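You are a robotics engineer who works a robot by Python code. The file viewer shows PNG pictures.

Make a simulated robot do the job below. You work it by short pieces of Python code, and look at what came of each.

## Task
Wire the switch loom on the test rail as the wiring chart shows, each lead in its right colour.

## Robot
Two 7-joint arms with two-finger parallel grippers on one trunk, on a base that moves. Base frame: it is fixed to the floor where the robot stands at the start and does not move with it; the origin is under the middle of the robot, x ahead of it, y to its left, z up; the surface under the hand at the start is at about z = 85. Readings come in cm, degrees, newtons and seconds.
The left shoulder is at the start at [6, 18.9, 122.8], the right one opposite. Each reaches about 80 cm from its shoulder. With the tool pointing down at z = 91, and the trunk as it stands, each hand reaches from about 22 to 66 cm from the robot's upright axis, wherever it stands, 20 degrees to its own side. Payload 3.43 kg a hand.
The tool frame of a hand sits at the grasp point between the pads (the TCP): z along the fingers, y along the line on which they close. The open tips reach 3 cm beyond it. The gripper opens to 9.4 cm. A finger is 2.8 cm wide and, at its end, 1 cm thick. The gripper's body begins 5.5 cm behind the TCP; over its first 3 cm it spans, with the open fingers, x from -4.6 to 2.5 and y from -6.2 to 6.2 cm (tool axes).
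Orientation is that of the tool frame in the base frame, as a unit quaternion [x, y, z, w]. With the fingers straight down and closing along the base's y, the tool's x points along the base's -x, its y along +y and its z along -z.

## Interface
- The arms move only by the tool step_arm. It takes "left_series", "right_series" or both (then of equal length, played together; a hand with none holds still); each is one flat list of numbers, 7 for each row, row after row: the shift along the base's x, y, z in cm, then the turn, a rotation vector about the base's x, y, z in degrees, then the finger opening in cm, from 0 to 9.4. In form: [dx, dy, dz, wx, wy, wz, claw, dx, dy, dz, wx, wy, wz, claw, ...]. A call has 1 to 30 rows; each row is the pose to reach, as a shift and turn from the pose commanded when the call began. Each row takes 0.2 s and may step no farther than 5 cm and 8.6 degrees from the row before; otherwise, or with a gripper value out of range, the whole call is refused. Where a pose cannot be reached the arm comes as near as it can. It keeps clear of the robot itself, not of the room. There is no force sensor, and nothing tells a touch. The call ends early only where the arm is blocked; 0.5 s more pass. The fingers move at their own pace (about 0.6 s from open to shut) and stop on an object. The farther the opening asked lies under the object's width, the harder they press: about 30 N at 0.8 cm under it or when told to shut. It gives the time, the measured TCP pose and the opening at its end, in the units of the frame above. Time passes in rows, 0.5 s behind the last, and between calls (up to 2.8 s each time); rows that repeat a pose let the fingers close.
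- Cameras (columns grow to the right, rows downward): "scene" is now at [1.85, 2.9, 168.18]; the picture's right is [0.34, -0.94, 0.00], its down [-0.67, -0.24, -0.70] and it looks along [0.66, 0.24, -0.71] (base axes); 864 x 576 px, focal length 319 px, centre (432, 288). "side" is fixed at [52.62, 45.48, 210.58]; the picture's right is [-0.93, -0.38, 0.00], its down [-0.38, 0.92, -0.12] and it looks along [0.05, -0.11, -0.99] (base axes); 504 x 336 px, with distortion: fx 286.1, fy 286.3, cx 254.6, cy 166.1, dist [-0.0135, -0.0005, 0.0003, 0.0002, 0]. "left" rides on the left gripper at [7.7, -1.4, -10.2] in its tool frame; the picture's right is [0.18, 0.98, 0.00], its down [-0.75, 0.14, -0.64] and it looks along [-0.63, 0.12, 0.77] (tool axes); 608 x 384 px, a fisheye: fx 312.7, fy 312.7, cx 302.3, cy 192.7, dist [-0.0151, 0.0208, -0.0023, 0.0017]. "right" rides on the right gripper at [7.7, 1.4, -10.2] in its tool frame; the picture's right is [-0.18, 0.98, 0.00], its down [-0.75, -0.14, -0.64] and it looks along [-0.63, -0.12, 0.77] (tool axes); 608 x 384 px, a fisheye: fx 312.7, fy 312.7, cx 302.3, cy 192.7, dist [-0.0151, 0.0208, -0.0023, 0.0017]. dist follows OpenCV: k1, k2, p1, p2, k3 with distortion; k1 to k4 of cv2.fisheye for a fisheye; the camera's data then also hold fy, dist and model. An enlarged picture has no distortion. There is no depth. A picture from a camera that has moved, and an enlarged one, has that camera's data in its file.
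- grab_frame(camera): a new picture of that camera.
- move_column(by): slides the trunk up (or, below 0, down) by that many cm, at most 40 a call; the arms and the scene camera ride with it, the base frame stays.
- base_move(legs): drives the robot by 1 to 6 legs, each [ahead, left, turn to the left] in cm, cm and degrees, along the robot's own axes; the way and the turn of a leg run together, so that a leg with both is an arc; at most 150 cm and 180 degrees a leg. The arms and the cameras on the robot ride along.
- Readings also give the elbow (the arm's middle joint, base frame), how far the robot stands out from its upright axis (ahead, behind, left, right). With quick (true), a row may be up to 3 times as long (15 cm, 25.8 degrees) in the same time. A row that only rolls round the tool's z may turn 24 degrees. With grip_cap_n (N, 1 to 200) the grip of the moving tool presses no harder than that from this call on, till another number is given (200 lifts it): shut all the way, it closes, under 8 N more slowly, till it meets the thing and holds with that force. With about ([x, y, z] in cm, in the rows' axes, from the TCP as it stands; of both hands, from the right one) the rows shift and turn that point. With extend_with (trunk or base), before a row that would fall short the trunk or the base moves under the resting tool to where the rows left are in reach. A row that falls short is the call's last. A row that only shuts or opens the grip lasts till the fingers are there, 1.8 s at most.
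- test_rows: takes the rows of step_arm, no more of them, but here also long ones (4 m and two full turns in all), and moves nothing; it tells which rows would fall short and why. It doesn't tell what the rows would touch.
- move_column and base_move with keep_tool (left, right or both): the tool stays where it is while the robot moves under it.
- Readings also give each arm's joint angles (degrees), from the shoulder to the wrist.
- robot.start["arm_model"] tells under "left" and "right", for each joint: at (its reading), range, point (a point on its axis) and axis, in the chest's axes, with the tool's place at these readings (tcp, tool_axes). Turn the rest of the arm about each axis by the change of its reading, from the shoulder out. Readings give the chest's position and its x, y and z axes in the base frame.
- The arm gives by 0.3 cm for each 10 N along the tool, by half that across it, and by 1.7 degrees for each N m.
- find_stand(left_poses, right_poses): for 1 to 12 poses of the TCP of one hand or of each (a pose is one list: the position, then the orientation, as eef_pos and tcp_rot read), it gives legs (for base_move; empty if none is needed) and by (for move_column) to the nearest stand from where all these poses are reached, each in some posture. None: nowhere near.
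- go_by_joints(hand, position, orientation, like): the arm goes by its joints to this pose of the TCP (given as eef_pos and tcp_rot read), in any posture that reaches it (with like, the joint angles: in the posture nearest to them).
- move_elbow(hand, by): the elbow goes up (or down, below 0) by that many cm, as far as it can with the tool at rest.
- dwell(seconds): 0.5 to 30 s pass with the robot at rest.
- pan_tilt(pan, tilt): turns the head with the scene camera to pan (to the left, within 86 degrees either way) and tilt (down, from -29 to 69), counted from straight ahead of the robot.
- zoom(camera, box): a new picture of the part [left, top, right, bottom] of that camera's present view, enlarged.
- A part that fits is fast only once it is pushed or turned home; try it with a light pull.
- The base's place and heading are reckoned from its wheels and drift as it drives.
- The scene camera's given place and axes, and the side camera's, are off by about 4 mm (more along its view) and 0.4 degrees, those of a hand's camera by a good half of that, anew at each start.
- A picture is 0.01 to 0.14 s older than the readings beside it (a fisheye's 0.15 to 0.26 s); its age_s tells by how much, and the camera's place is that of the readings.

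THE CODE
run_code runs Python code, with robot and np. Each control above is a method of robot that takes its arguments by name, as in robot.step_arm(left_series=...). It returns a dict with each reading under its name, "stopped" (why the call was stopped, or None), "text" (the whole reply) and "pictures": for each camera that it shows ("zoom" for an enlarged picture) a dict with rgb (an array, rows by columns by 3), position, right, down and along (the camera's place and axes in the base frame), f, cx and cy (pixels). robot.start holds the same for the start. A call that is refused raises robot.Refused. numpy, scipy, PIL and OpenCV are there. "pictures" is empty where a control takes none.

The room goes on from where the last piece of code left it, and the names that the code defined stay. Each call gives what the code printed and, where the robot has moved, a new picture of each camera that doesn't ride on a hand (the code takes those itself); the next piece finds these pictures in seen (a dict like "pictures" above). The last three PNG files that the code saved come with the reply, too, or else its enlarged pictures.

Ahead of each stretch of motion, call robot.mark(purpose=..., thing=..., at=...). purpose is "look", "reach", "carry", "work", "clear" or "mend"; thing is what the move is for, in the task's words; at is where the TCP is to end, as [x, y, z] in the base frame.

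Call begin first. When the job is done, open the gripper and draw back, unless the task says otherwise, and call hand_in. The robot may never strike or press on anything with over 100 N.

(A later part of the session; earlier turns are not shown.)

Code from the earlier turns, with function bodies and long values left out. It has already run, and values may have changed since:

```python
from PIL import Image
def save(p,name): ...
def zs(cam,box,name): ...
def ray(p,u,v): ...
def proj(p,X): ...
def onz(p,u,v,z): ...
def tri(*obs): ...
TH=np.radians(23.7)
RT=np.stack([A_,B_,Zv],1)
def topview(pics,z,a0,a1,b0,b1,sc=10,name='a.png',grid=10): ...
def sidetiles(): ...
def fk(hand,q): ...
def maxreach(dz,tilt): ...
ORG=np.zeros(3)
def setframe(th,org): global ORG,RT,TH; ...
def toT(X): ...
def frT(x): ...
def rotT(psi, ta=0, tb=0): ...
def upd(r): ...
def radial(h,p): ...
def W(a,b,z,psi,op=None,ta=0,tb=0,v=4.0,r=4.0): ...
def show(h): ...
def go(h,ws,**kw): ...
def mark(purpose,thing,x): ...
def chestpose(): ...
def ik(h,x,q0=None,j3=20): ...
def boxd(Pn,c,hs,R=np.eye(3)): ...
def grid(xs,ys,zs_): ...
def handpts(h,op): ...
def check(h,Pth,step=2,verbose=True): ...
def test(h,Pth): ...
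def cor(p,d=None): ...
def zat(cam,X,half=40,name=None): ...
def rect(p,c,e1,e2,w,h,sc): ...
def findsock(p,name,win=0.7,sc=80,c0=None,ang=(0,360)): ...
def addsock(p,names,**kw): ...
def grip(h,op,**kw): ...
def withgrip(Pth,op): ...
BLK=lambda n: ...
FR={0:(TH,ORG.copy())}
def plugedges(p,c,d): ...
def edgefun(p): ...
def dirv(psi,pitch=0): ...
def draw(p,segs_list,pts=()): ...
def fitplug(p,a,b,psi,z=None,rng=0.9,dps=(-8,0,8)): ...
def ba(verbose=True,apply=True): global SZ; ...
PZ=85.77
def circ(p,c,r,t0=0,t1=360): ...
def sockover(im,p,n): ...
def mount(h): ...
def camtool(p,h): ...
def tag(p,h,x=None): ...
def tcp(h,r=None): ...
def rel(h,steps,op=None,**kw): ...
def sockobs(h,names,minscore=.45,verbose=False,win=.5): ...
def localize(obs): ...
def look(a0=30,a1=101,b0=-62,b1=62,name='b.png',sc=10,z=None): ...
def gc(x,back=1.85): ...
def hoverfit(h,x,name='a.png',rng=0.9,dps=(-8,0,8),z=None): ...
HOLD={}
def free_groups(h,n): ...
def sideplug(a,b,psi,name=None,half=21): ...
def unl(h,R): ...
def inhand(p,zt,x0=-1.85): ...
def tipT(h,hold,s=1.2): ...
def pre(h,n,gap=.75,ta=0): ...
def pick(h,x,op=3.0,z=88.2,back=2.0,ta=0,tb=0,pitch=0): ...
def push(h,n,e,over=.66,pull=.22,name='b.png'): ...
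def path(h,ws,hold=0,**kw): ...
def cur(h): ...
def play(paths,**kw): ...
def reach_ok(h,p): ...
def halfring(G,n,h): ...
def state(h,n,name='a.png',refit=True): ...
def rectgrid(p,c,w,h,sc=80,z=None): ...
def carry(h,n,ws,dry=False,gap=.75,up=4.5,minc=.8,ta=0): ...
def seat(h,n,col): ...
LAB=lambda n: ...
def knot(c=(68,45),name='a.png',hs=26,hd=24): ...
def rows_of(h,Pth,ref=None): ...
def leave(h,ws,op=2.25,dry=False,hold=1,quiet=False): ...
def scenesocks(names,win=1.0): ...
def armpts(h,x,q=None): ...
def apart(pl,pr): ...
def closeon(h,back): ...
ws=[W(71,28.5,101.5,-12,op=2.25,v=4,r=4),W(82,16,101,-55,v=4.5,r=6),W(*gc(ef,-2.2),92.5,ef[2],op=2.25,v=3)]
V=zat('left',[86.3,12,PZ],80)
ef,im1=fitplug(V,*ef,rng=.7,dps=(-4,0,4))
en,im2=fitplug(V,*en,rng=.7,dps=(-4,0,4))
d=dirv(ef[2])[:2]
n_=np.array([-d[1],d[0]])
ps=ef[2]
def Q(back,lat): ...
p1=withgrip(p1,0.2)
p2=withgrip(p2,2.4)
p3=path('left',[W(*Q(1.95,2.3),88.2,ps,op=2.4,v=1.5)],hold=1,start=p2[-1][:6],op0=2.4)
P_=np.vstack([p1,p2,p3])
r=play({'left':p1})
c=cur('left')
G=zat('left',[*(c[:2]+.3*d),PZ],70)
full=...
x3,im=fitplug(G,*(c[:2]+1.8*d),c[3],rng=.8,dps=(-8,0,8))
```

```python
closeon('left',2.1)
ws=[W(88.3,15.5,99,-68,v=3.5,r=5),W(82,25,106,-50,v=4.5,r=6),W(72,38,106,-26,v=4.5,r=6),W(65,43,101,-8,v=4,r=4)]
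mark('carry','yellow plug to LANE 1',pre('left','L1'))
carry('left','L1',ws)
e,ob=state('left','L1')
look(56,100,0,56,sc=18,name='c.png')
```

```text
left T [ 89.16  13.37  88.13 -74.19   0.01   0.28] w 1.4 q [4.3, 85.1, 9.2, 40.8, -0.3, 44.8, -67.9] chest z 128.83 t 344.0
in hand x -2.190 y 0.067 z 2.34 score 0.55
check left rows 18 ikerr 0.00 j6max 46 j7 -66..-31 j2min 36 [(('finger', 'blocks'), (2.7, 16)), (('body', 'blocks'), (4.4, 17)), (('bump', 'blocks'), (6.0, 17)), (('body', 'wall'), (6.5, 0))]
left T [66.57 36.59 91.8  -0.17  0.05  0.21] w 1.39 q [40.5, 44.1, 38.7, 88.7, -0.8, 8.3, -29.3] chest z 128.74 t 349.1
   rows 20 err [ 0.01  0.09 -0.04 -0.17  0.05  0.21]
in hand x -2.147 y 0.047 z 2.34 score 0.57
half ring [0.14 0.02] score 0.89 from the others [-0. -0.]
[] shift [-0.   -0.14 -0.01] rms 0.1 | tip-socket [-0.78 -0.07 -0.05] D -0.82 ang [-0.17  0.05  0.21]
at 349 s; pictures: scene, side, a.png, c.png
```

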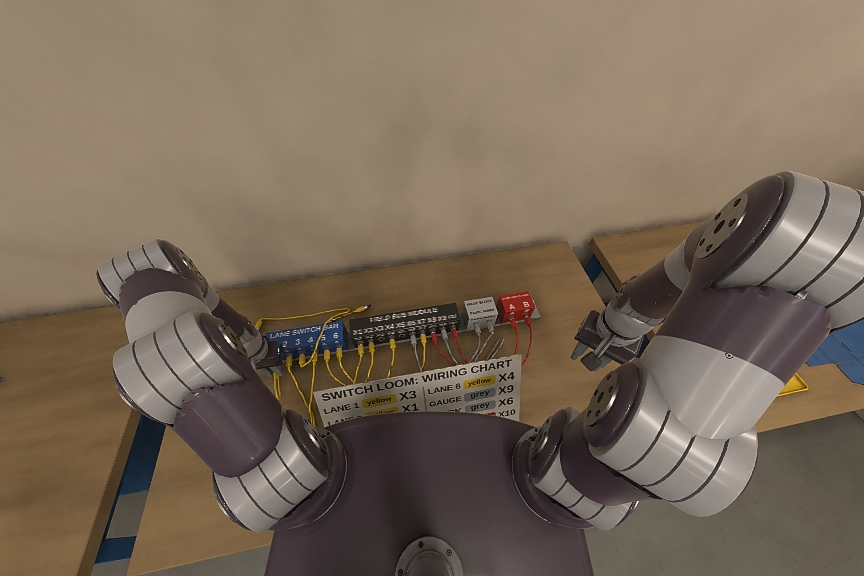

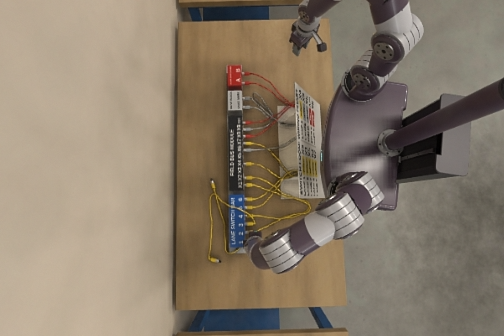

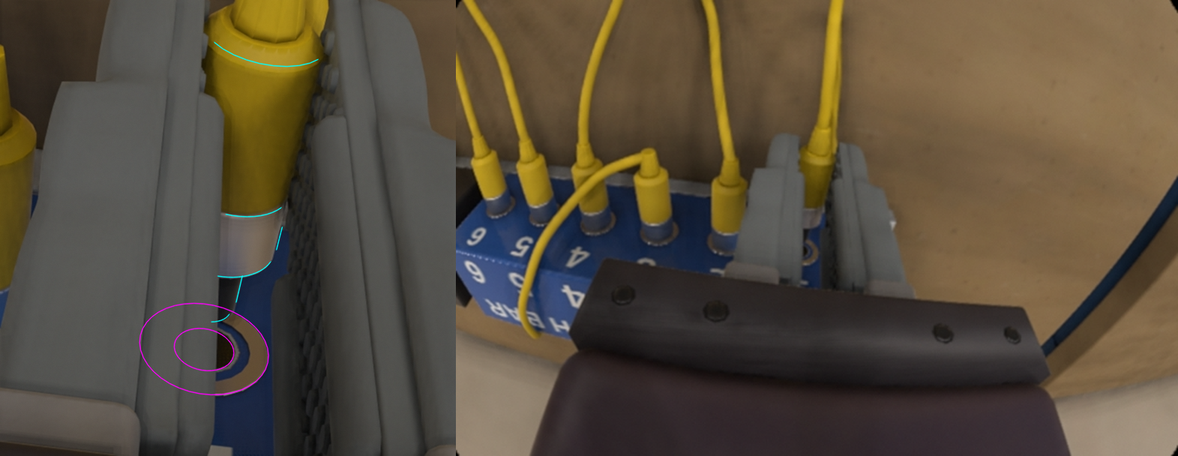

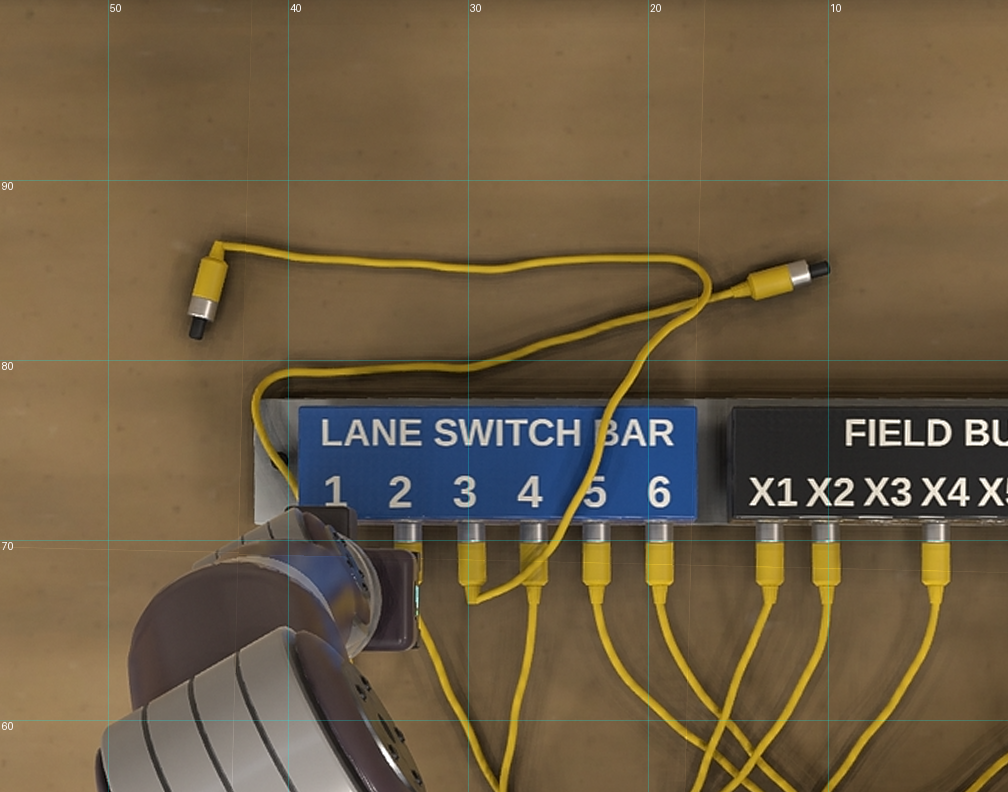

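```python
ok=seat('left','L1','yellow')
z=zat('scene',[70,38,88],40,'c.png')
```

```text
in hand x -2.152 y 0.052 z 2.34 score 0.57
half ring [0.14 0.02] score 0.89 from the others [-0. -0.]
[] shift [-0.01 -0.14 -0.02] rms 0.1 | tip-socket [-0.78 -0.07 -0.05] D -0.83 ang [-0.17  0.05  0.21]
left T [68.59 36.53 91.92 -0.05  0.21  0.37] w 1.39 q [39.1, 45.9, 36.9, 85.8, -1.0, 10.9, -27.7] chest z 128.75 t 350.9
[] shift [0. 0. 0.] rms 0.0 | tip-socket [1.25 0.03 0.09] D 1.33 ang [-0.05  0.21  0.37]
SEATED
at 351 s; pictures: scene, side, a.png, b.png, c.png
```

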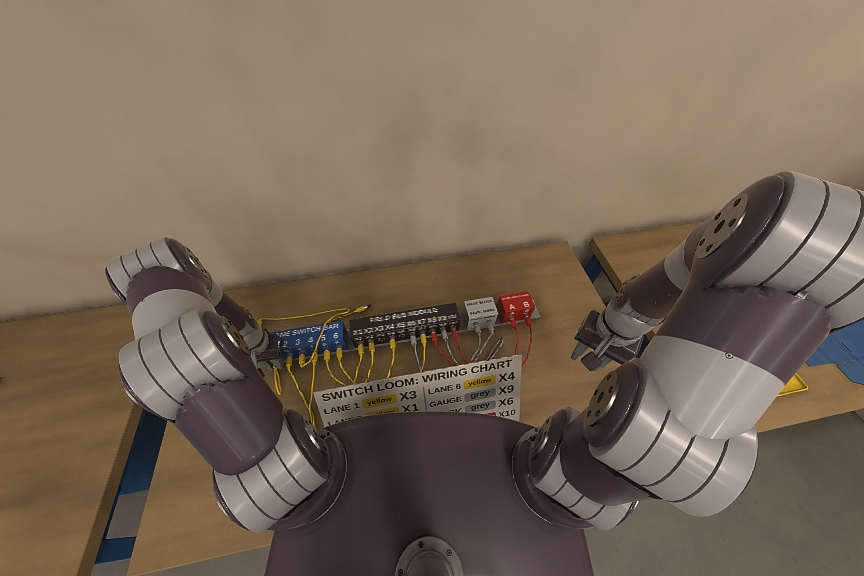

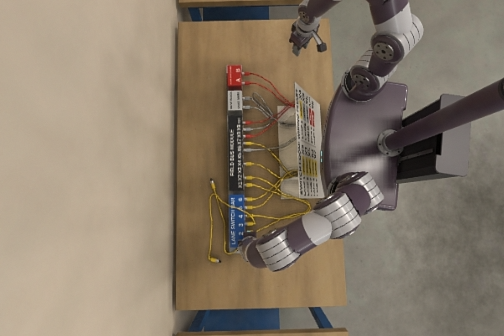

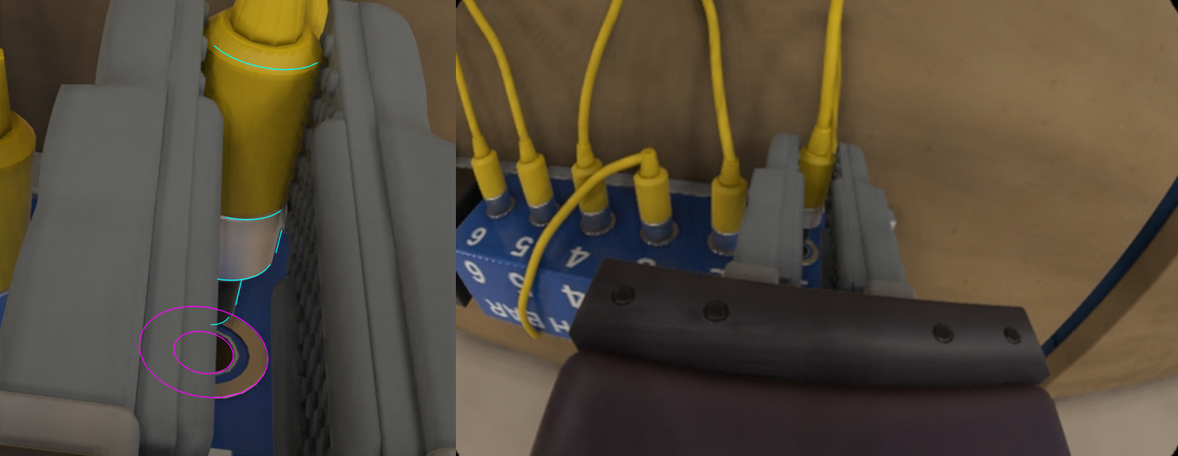

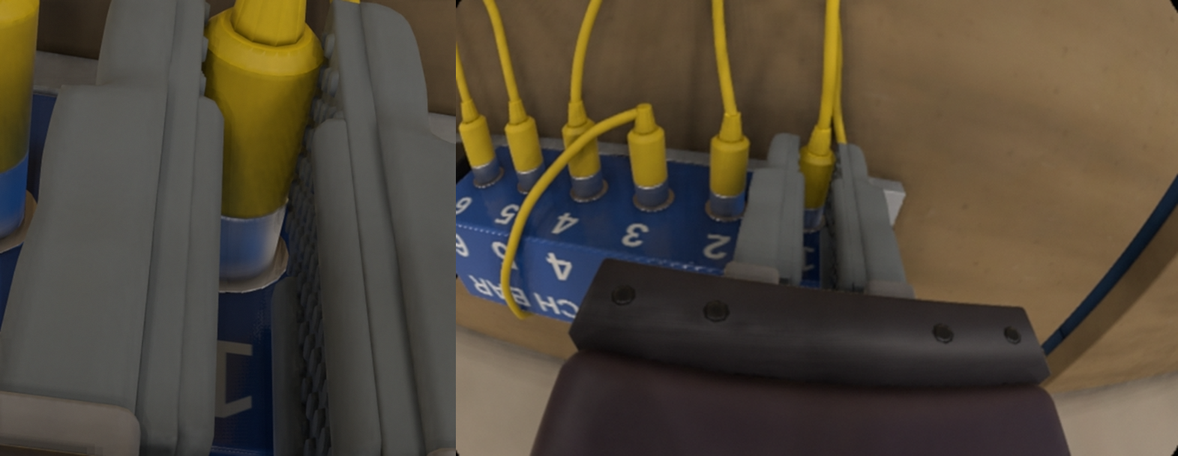

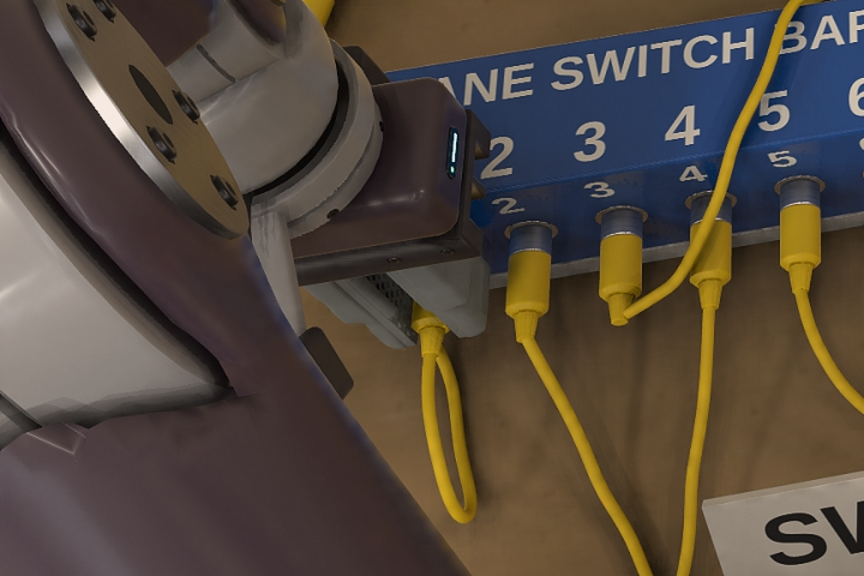

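```python
df=np.array([82.3,44.9,167.])
ws=[W(74,40.5,101,60,op=2.8,v=4,r=4),W(81,43.5,99,130,v=4,r=3),W(*gc(df,1.5),94.3,df[2],v=3)]
mark('reach','free plug of the LANE 3 lead',[*gc(df,1.9),88.2])
leave('left',ws)
df=hoverfit('left',df)
```

```text
check left rows 24 ikerr 0.00 j6max 50 j7 -22..139 j2min 45 [(('finger', 'blocks'), (1.0, 0)), (('cam', 'wall'), (6.3, 23)), (('body', 'blocks'), (7.5, 22)), (('bump', 'blocks'), (10.2, 23))]
left T [ 83.46  44.69  94.18 167.19   0.08  -0.  ] w 2.68 q [39.0, 74.0, 12.1, 46.8, 0.1, 47.0, 138.5] chest z 128.76 t 357.0
   rows 27 err [-0.3   0.13 -0.12  0.19  0.08 -0.  ]
plug front [ 82.43  45.19 165.46] score 0.73
at 357 s; pictures: scene, side, a.png
```

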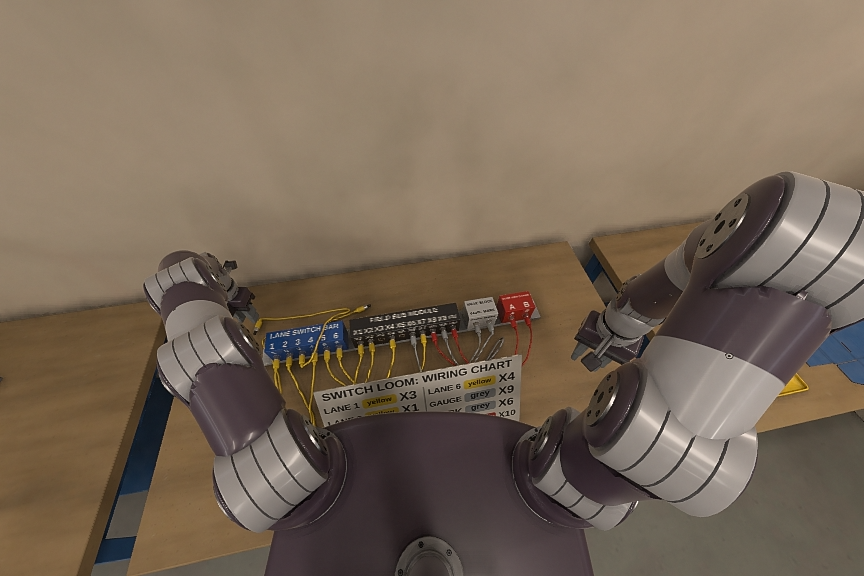

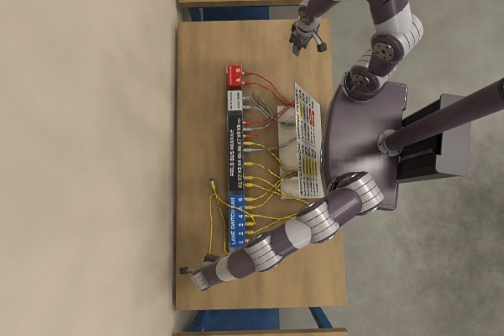

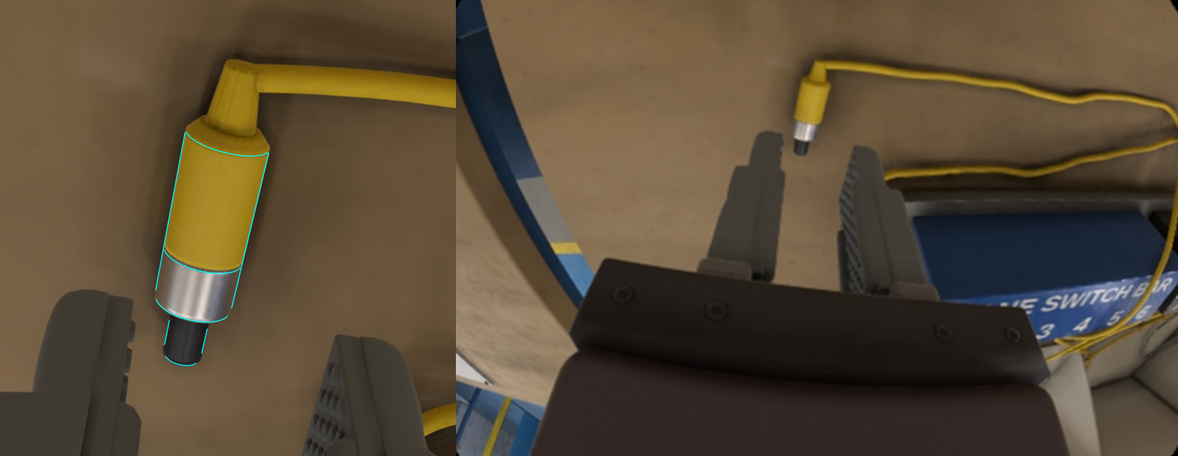

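```python
im=pick('left',df,op=2.7,back=1.8); Image.fromarray(im).save('b.png')
assert -2.5<HOLD['left'][0]<-1.5
ws=[W(82,43,100,150,ta=4,tb=2,v=4,r=6),W(74,36,121,112,ta=16,tb=8,v=4.8,r=8),W(61,29,134,72,ta=20,tb=8,v=4.5,r=7),W(61,15,122,30,ta=8,tb=0,v=4.5,r=7),W(64.5,4,106,3,v=4.5,r=5)]
p=carry('left','X5',ws,dry=True); print(len(p))
```

```text
left T [ 84.26  44.6   88.26 165.06  -0.29   0.22] w 1.39 q [38.5, 89.9, 6.1, 34.0, -0.5, 50.0, 137.3] chest z 128.66 t 359.0
   rows 8 err [ 0.09 -0.13  0.06 -0.4  -0.29  0.22]
in hand x -1.963 y 0.065 z 2.51 score 0.55
check left rows 30 ikerr 0.00 j6max 44 j7 30..128 j2min -18 [(('finger', 'blocks'), (2.5, 28)), (('cam', 'chart'), (3.3, 22)), (('body', 'blocks'), (4.4, 29)), (('bump', 'blocks'), (6.2, 29))]
32
at 359 s; pictures: scene, side, b.png
```

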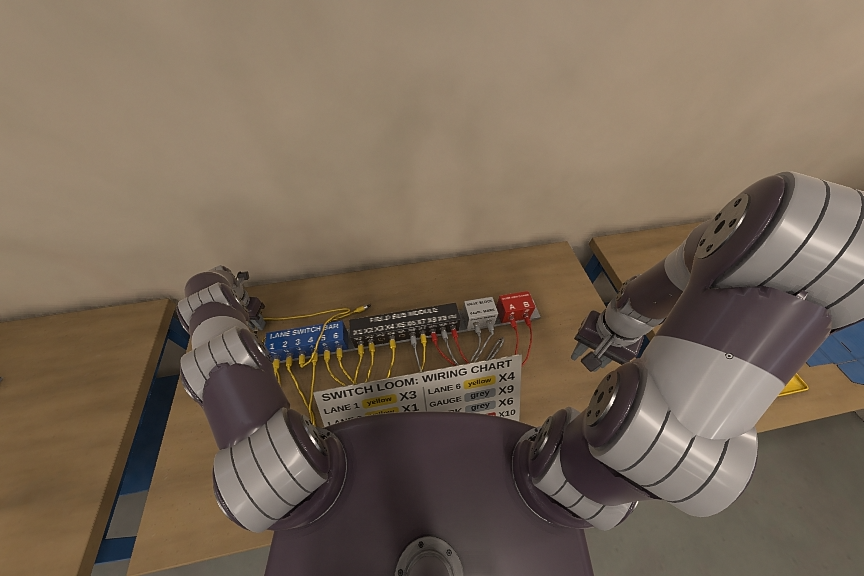

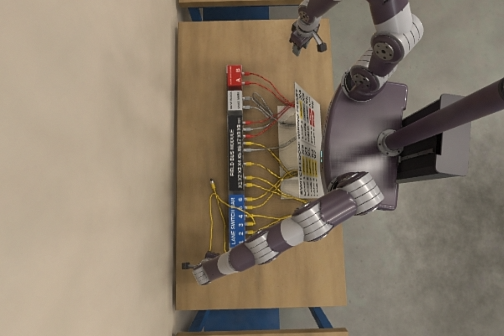

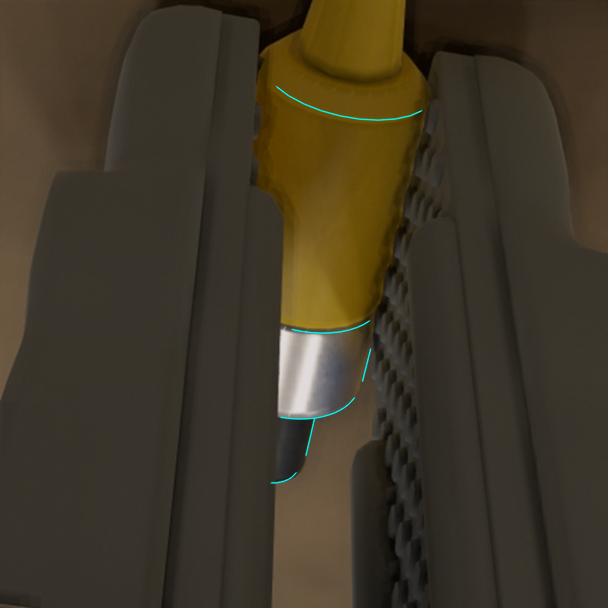

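```python
setframe(TH,ORG+RT@np.array([0,.1,0])); FR[2]=(TH,ORG.copy())
p=path('left',[W(82,43,100,150,ta=4,tb=2,v=4,r=6),W(74,36,121,112,ta=16,tb=8,v=4.8,r=8),W(60.5,28,133.5,66,ta=20,tb=7,v=4.5)],hold=1)
d,e=check('left',p[2:]); reach_ok('left',p)
mark('carry','yellow plug to X5',pre('left','X5'))
play({'left':p})
look(50,100,0,56,sc=16,name='a.png'); z=zat('scene',[70,25,95],75,'b.png')
```

```text
check left rows 16 ikerr 0.00 j6max 46 j7 44..128 j2min -18 [(('finger', 'blocks'), (6.4, 0)), (('body', 'blocks'), (7.4, 0)), (('cam', 'wall'), (7.9, 0)), (('bump', 'blocks'), (10.5, 0))]
left T [ 60.48  27.99 133.54  65.98  19.74   6.88] w 1.39 q [31.9, -18.8, -3.6, 134.7, 1.1, 46.8, 44.1] chest z 128.69 t 363.6
   rows 18 err [-0.01  0.    0.03 -0.02 -0.25 -0.1 ]
at 366 s; pictures: scene, side, a.png, b.png
```

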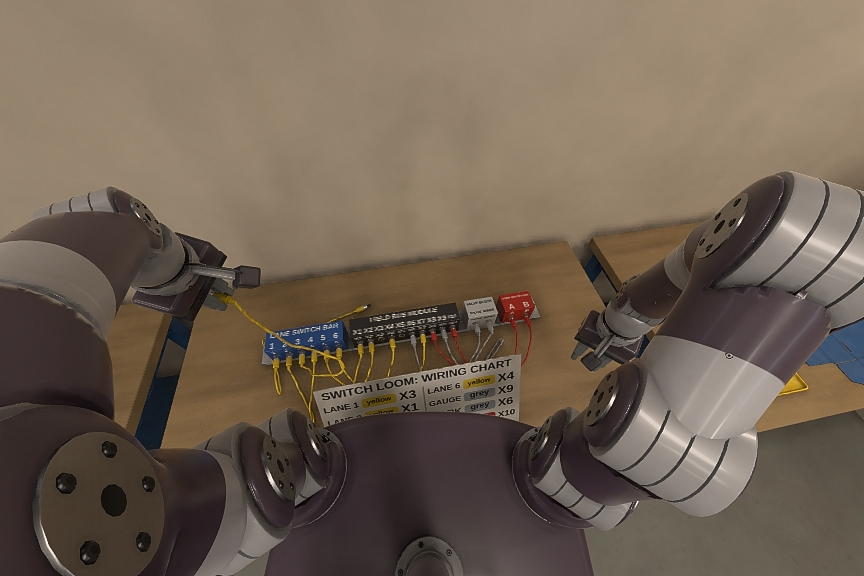

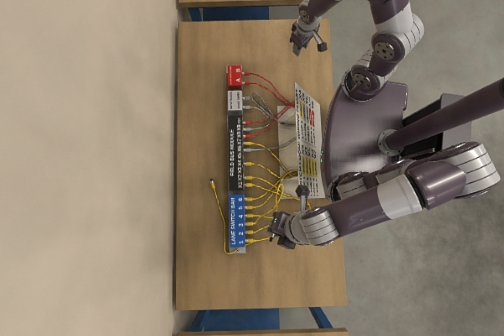

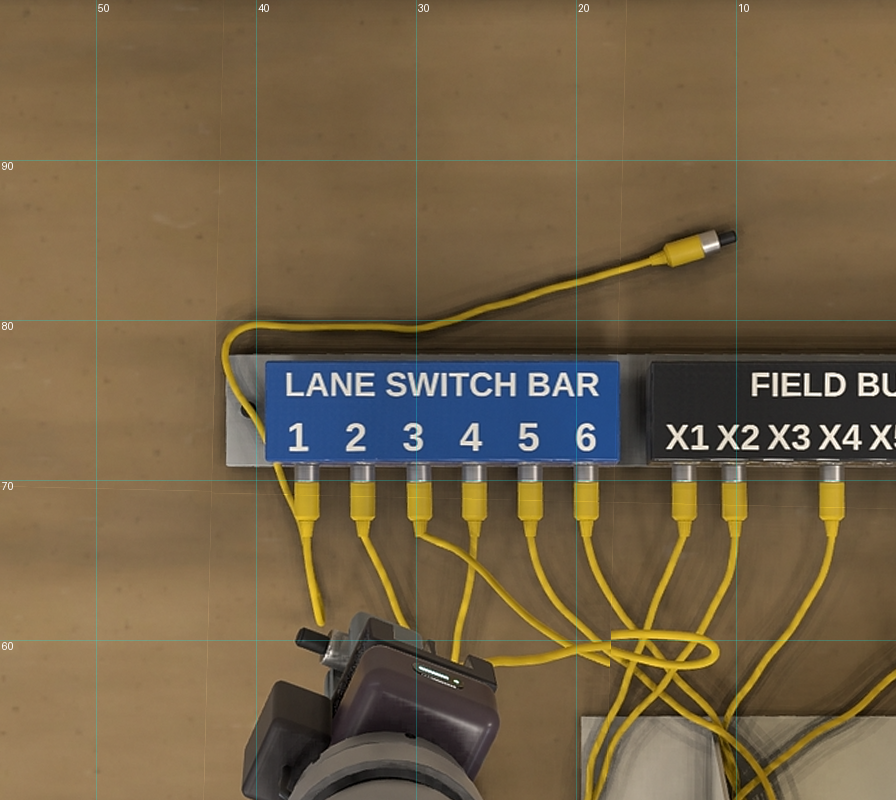

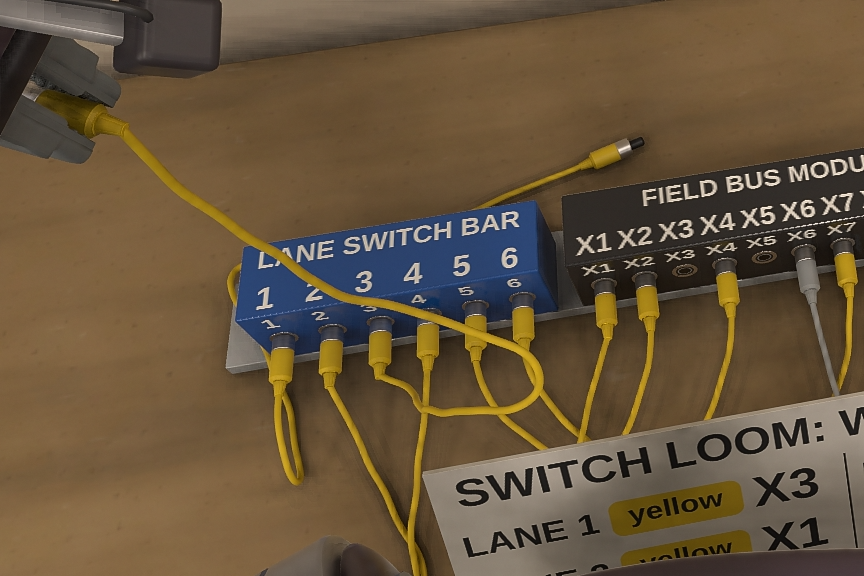

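```python
carry('left','X5',[W(61.5,16,121,30,ta=8,tb=0,v=4.5,r=7),W(64.5,4,106,3,v=4.5,r=5)])
e,ob=state('left','X5')
look(46,92,-14,46,sc=16,name='c.png')
```

```text
check left rows 16 ikerr 0.00 j6max 41 j7 29..45 j2min -18 [(('finger', 'blocks'), (2.5, 14)), (('cam', 'chart'), (3.4, 8)), (('body', 'blocks'), (4.4, 15)), (('bump', 'blocks'), (6.2, 15))]
left T [66.74  1.31 91.85  0.12  0.   -0.31] w 1.39 q [-19.4, 52.1, 23.9, 98.3, 2.7, 5.4, 27.4] chest z 128.7 t 369.8
   rows 18 err [-0.04 -0.19 -0.15  0.12  0.   -0.31]
in hand x -1.949 y 0.086 z 2.51 score 0.51
half ring [0.01 0.03] score 0.81 from the others [-0. -0.]
[] shift [-0.02 -0.01 -0.02] rms 0.0 | tip-socket [-0.82 -0.19 -0.17] D -0.97 ang [ 0.12  0.   -0.31]
at 370 s; pictures: scene, side, a.png, c.png
```

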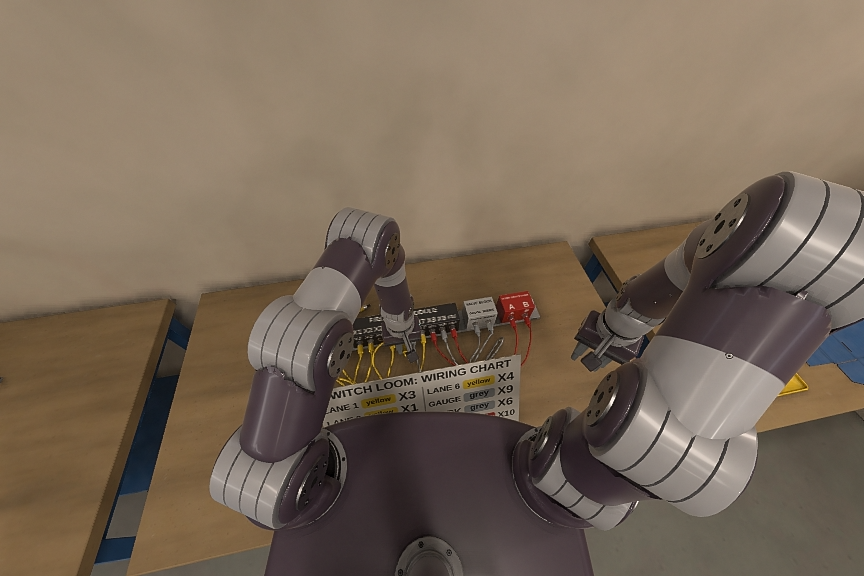

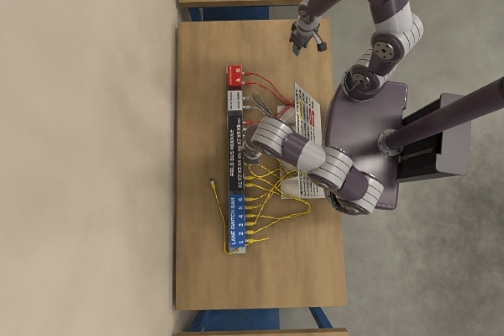

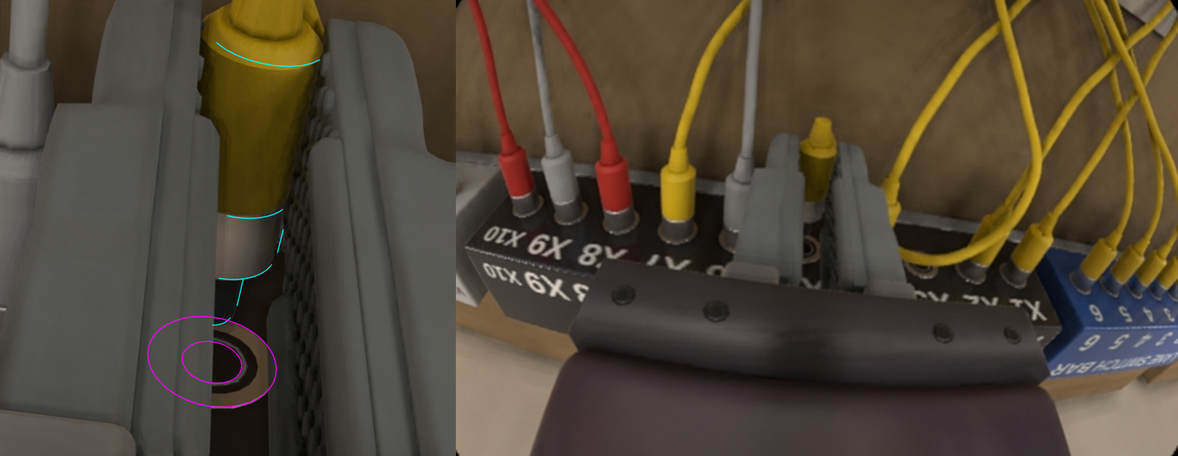

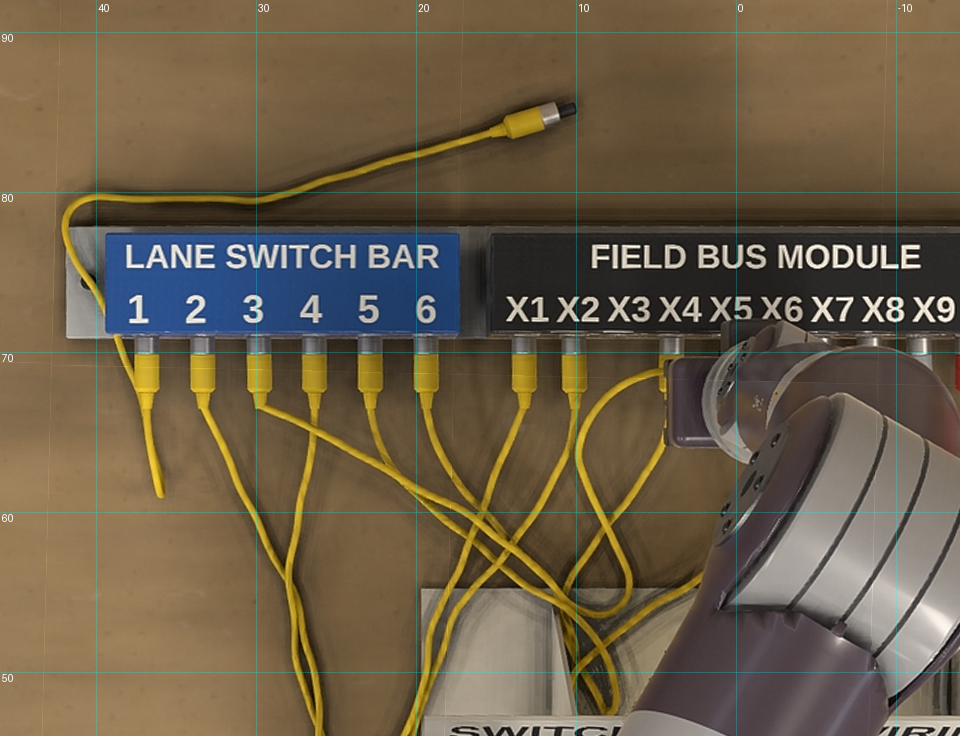

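```python
z1=zat('left',[66,4,89.5],110); z2=zat('scene',[67,5,90],30); z3=zat('side',[66,5,90],24)
ims=[np.array(Image.fromarray(z['rgb']).resize((int(z['rgb'].shape[1]*600/z['rgb'].shape[0]),600),Image.LANCZOS)) for z in (z1,z2,z3)]
Image.fromarray(ims[0]).save('a.png'); Image.fromarray(ims[1]).save('b.png'); Image.fromarray(ims[2]).save('c.png')
```

```text
at 370 s; pictures: a.png, b.png, c.png
```

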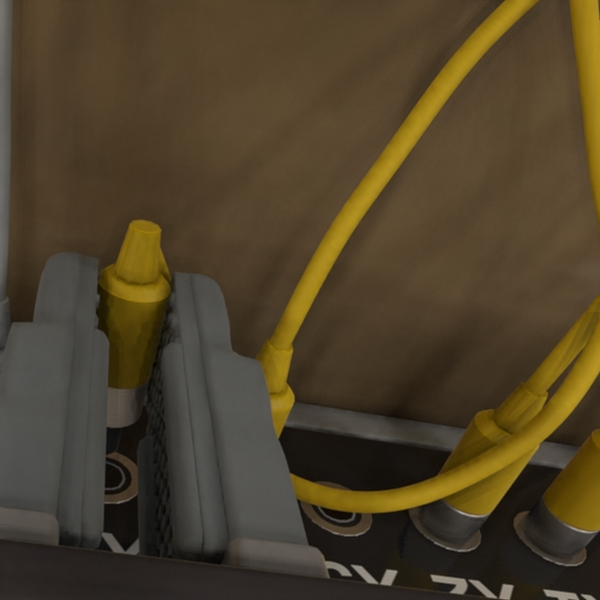

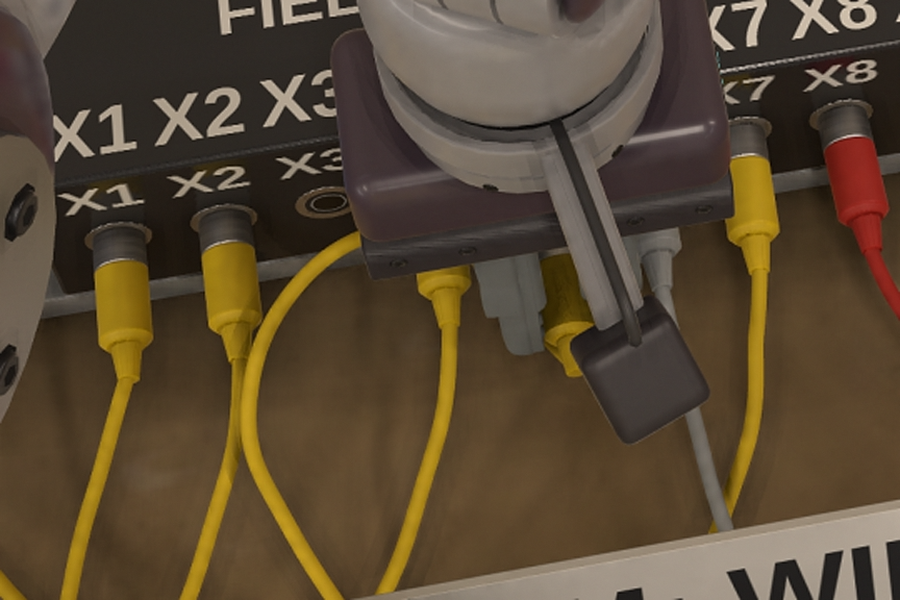

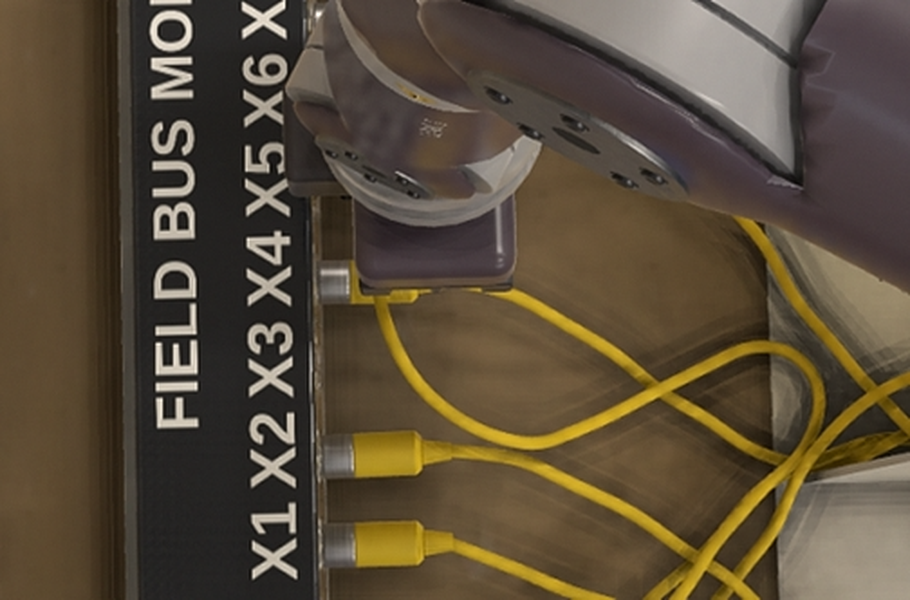

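```python
t=pre('left','X5')
p=path('left',[W(60.6,t[1]-.4,t[2]-1.2,0,v=2.5)],hold=1); d,e=check('left',p,step=1); reach_ok('left',p); assert d>1
mark('mend','yellow cable off the X4 plug',[60.6,t[1],t[2]-1.2])
play({'left':p})
z2=zat('scene',[65,5,90],36,'b.png'); Image.fromarray(robot.grab_frame(camera='left')['pictures']['left']['rgb']).resize((1216,768),Image.LANCZOS).save('a.png')
look(46,80,-14,30,sc=20,name='c.png')
```

```text
check left rows 6 ikerr 0.02 j6max 3 j7 -129..25 j2min 42 [(('cam', 'chart'), (2.9, 5)), (('j6', 'chart'), (3.4, 5)), (('finger', 'blocks'), (3.6, 0)), (('finger', 'chartfoot'), (4.2, 5))]
left T [60.69  1.18 90.77  0.15 -0.11  0.09] w 1.39 q [-25.8, 45.0, 37.5, 99.3, -0.5, -1.7, 36.9] chest z 128.7 t 371.8
   rows 6 err [ 0.09  0.1  -0.04  0.15 -0.11  0.09]
at 372 s; pictures: scene, side, b.png, a.png, c.png
```

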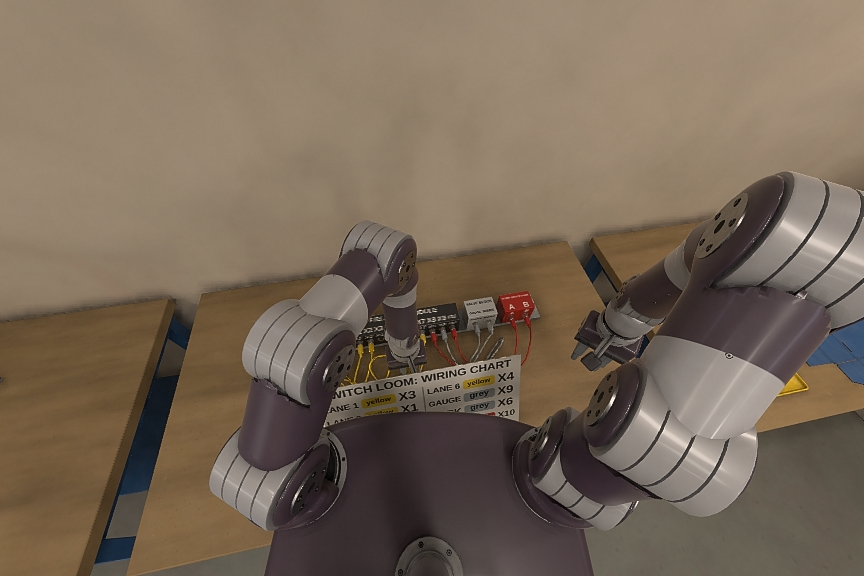

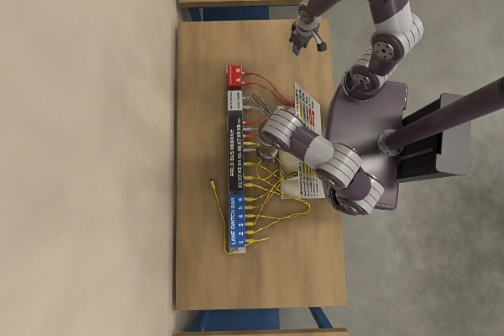

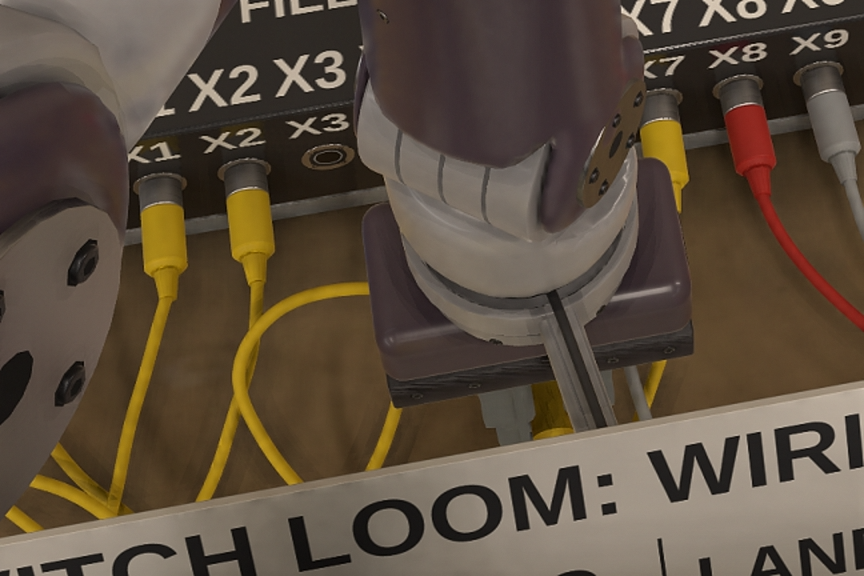

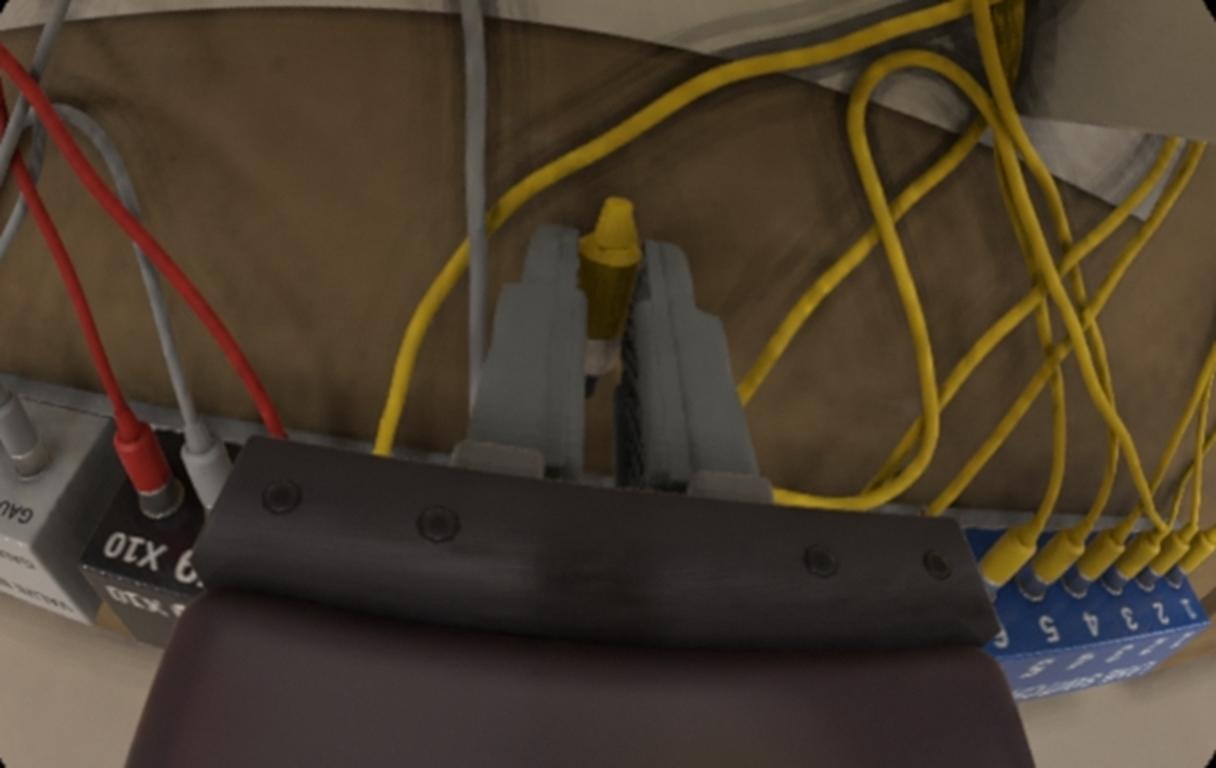

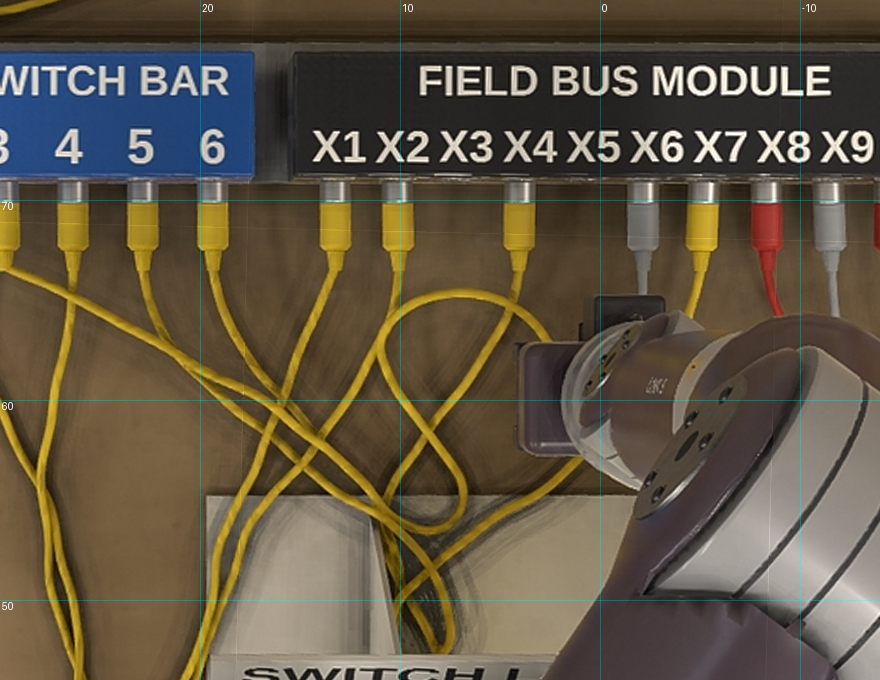

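```python
ws=[W(61.5,-1.5,94,0,v=3,r=3),W(62.3,-16,95,0,v=4,r=4),W(66.6,-14,97,0,v=3.5,r=3)]
t=pre('left','X5')
p=path('left',ws+[W(t[0]-.1,t[1],t[2]+4.8,0,v=3.5,r=1.8),W(*t,0,v=1.6)],hold=1); d,e=check('left',p,step=1); reach_ok('left',p); print(len(p))
apart(p,np.r_[cur('right'),3.2][None])
print(p[-8:,:3].round(2))
```

```text
check left rows 17 ikerr 0.00 j6max 27 j7 29..55 j2min 46 [(('cam', 'chart'), (2.1, 2)), (('finger', 'blocks'), (2.5, 16)), (('cam', 'gus2'), (3.0, 4)), (('j6', 'chart'), (4.2, 0))]
17
apart [20.4 18.8 15.7 16.2 19.  21.4 22.1 22.  22. ]
[[66.66 -4.54 96.88]
 [66.68 -1.23 96.84]
 [66.71  1.23 96.1 ]
 [66.75  1.48 94.46]
 [66.78  1.48 92.95]
 [66.8   1.48 92.27]
 [66.8   1.48 92.06]
 [66.8   1.48 92.01]]
at 372 s; pictures: scene, side
```

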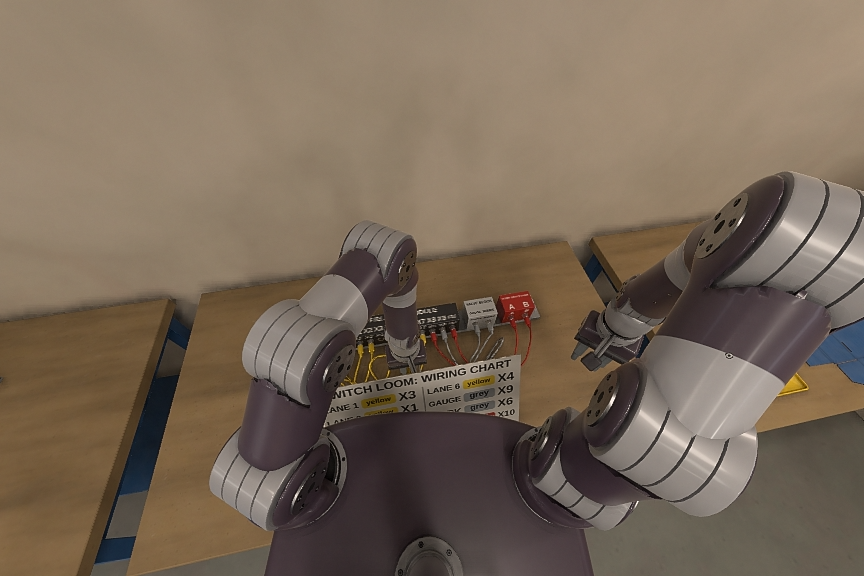

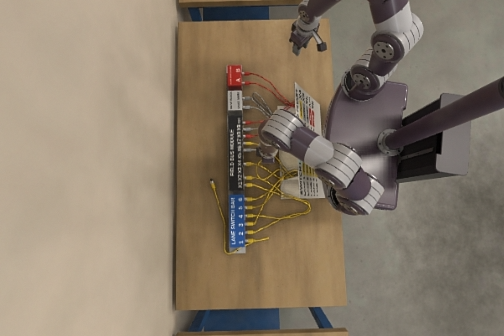

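```python
p=path('left',ws+[W(t[0]-.1,t[1],t[2]+4.3,0,v=3.5)],hold=1)
mark('mend','lay the yellow cable clear of X3',t)
play({'left':p})
z2=zat('scene',[65,3,90],36,'b.png'); Image.fromarray(robot.grab_frame(camera='left')['pictures']['left']['rgb']).resize((1216,768),Image.LANCZOS).save('a.png')
ob=sockobs('left',[['X3']],verbose=True)
look(46,80,-14,30,sc=20,name='c.png')
```

```text
left T [66.6   1.48 96.35 -0.33 -0.19  0.12] w 1.39 q [-19.5, 38.6, 33.4, 96.6, -0.1, 11.6, 29.7] chest z 128.67 t 375.2
   rows 15 err [-0.1  -0.    0.04 -0.33 -0.19  0.12]
X3 db 0.06 dz 0.02 score 1.00
at 375 s; pictures: scene, side, b.png, a.png, c.png
```

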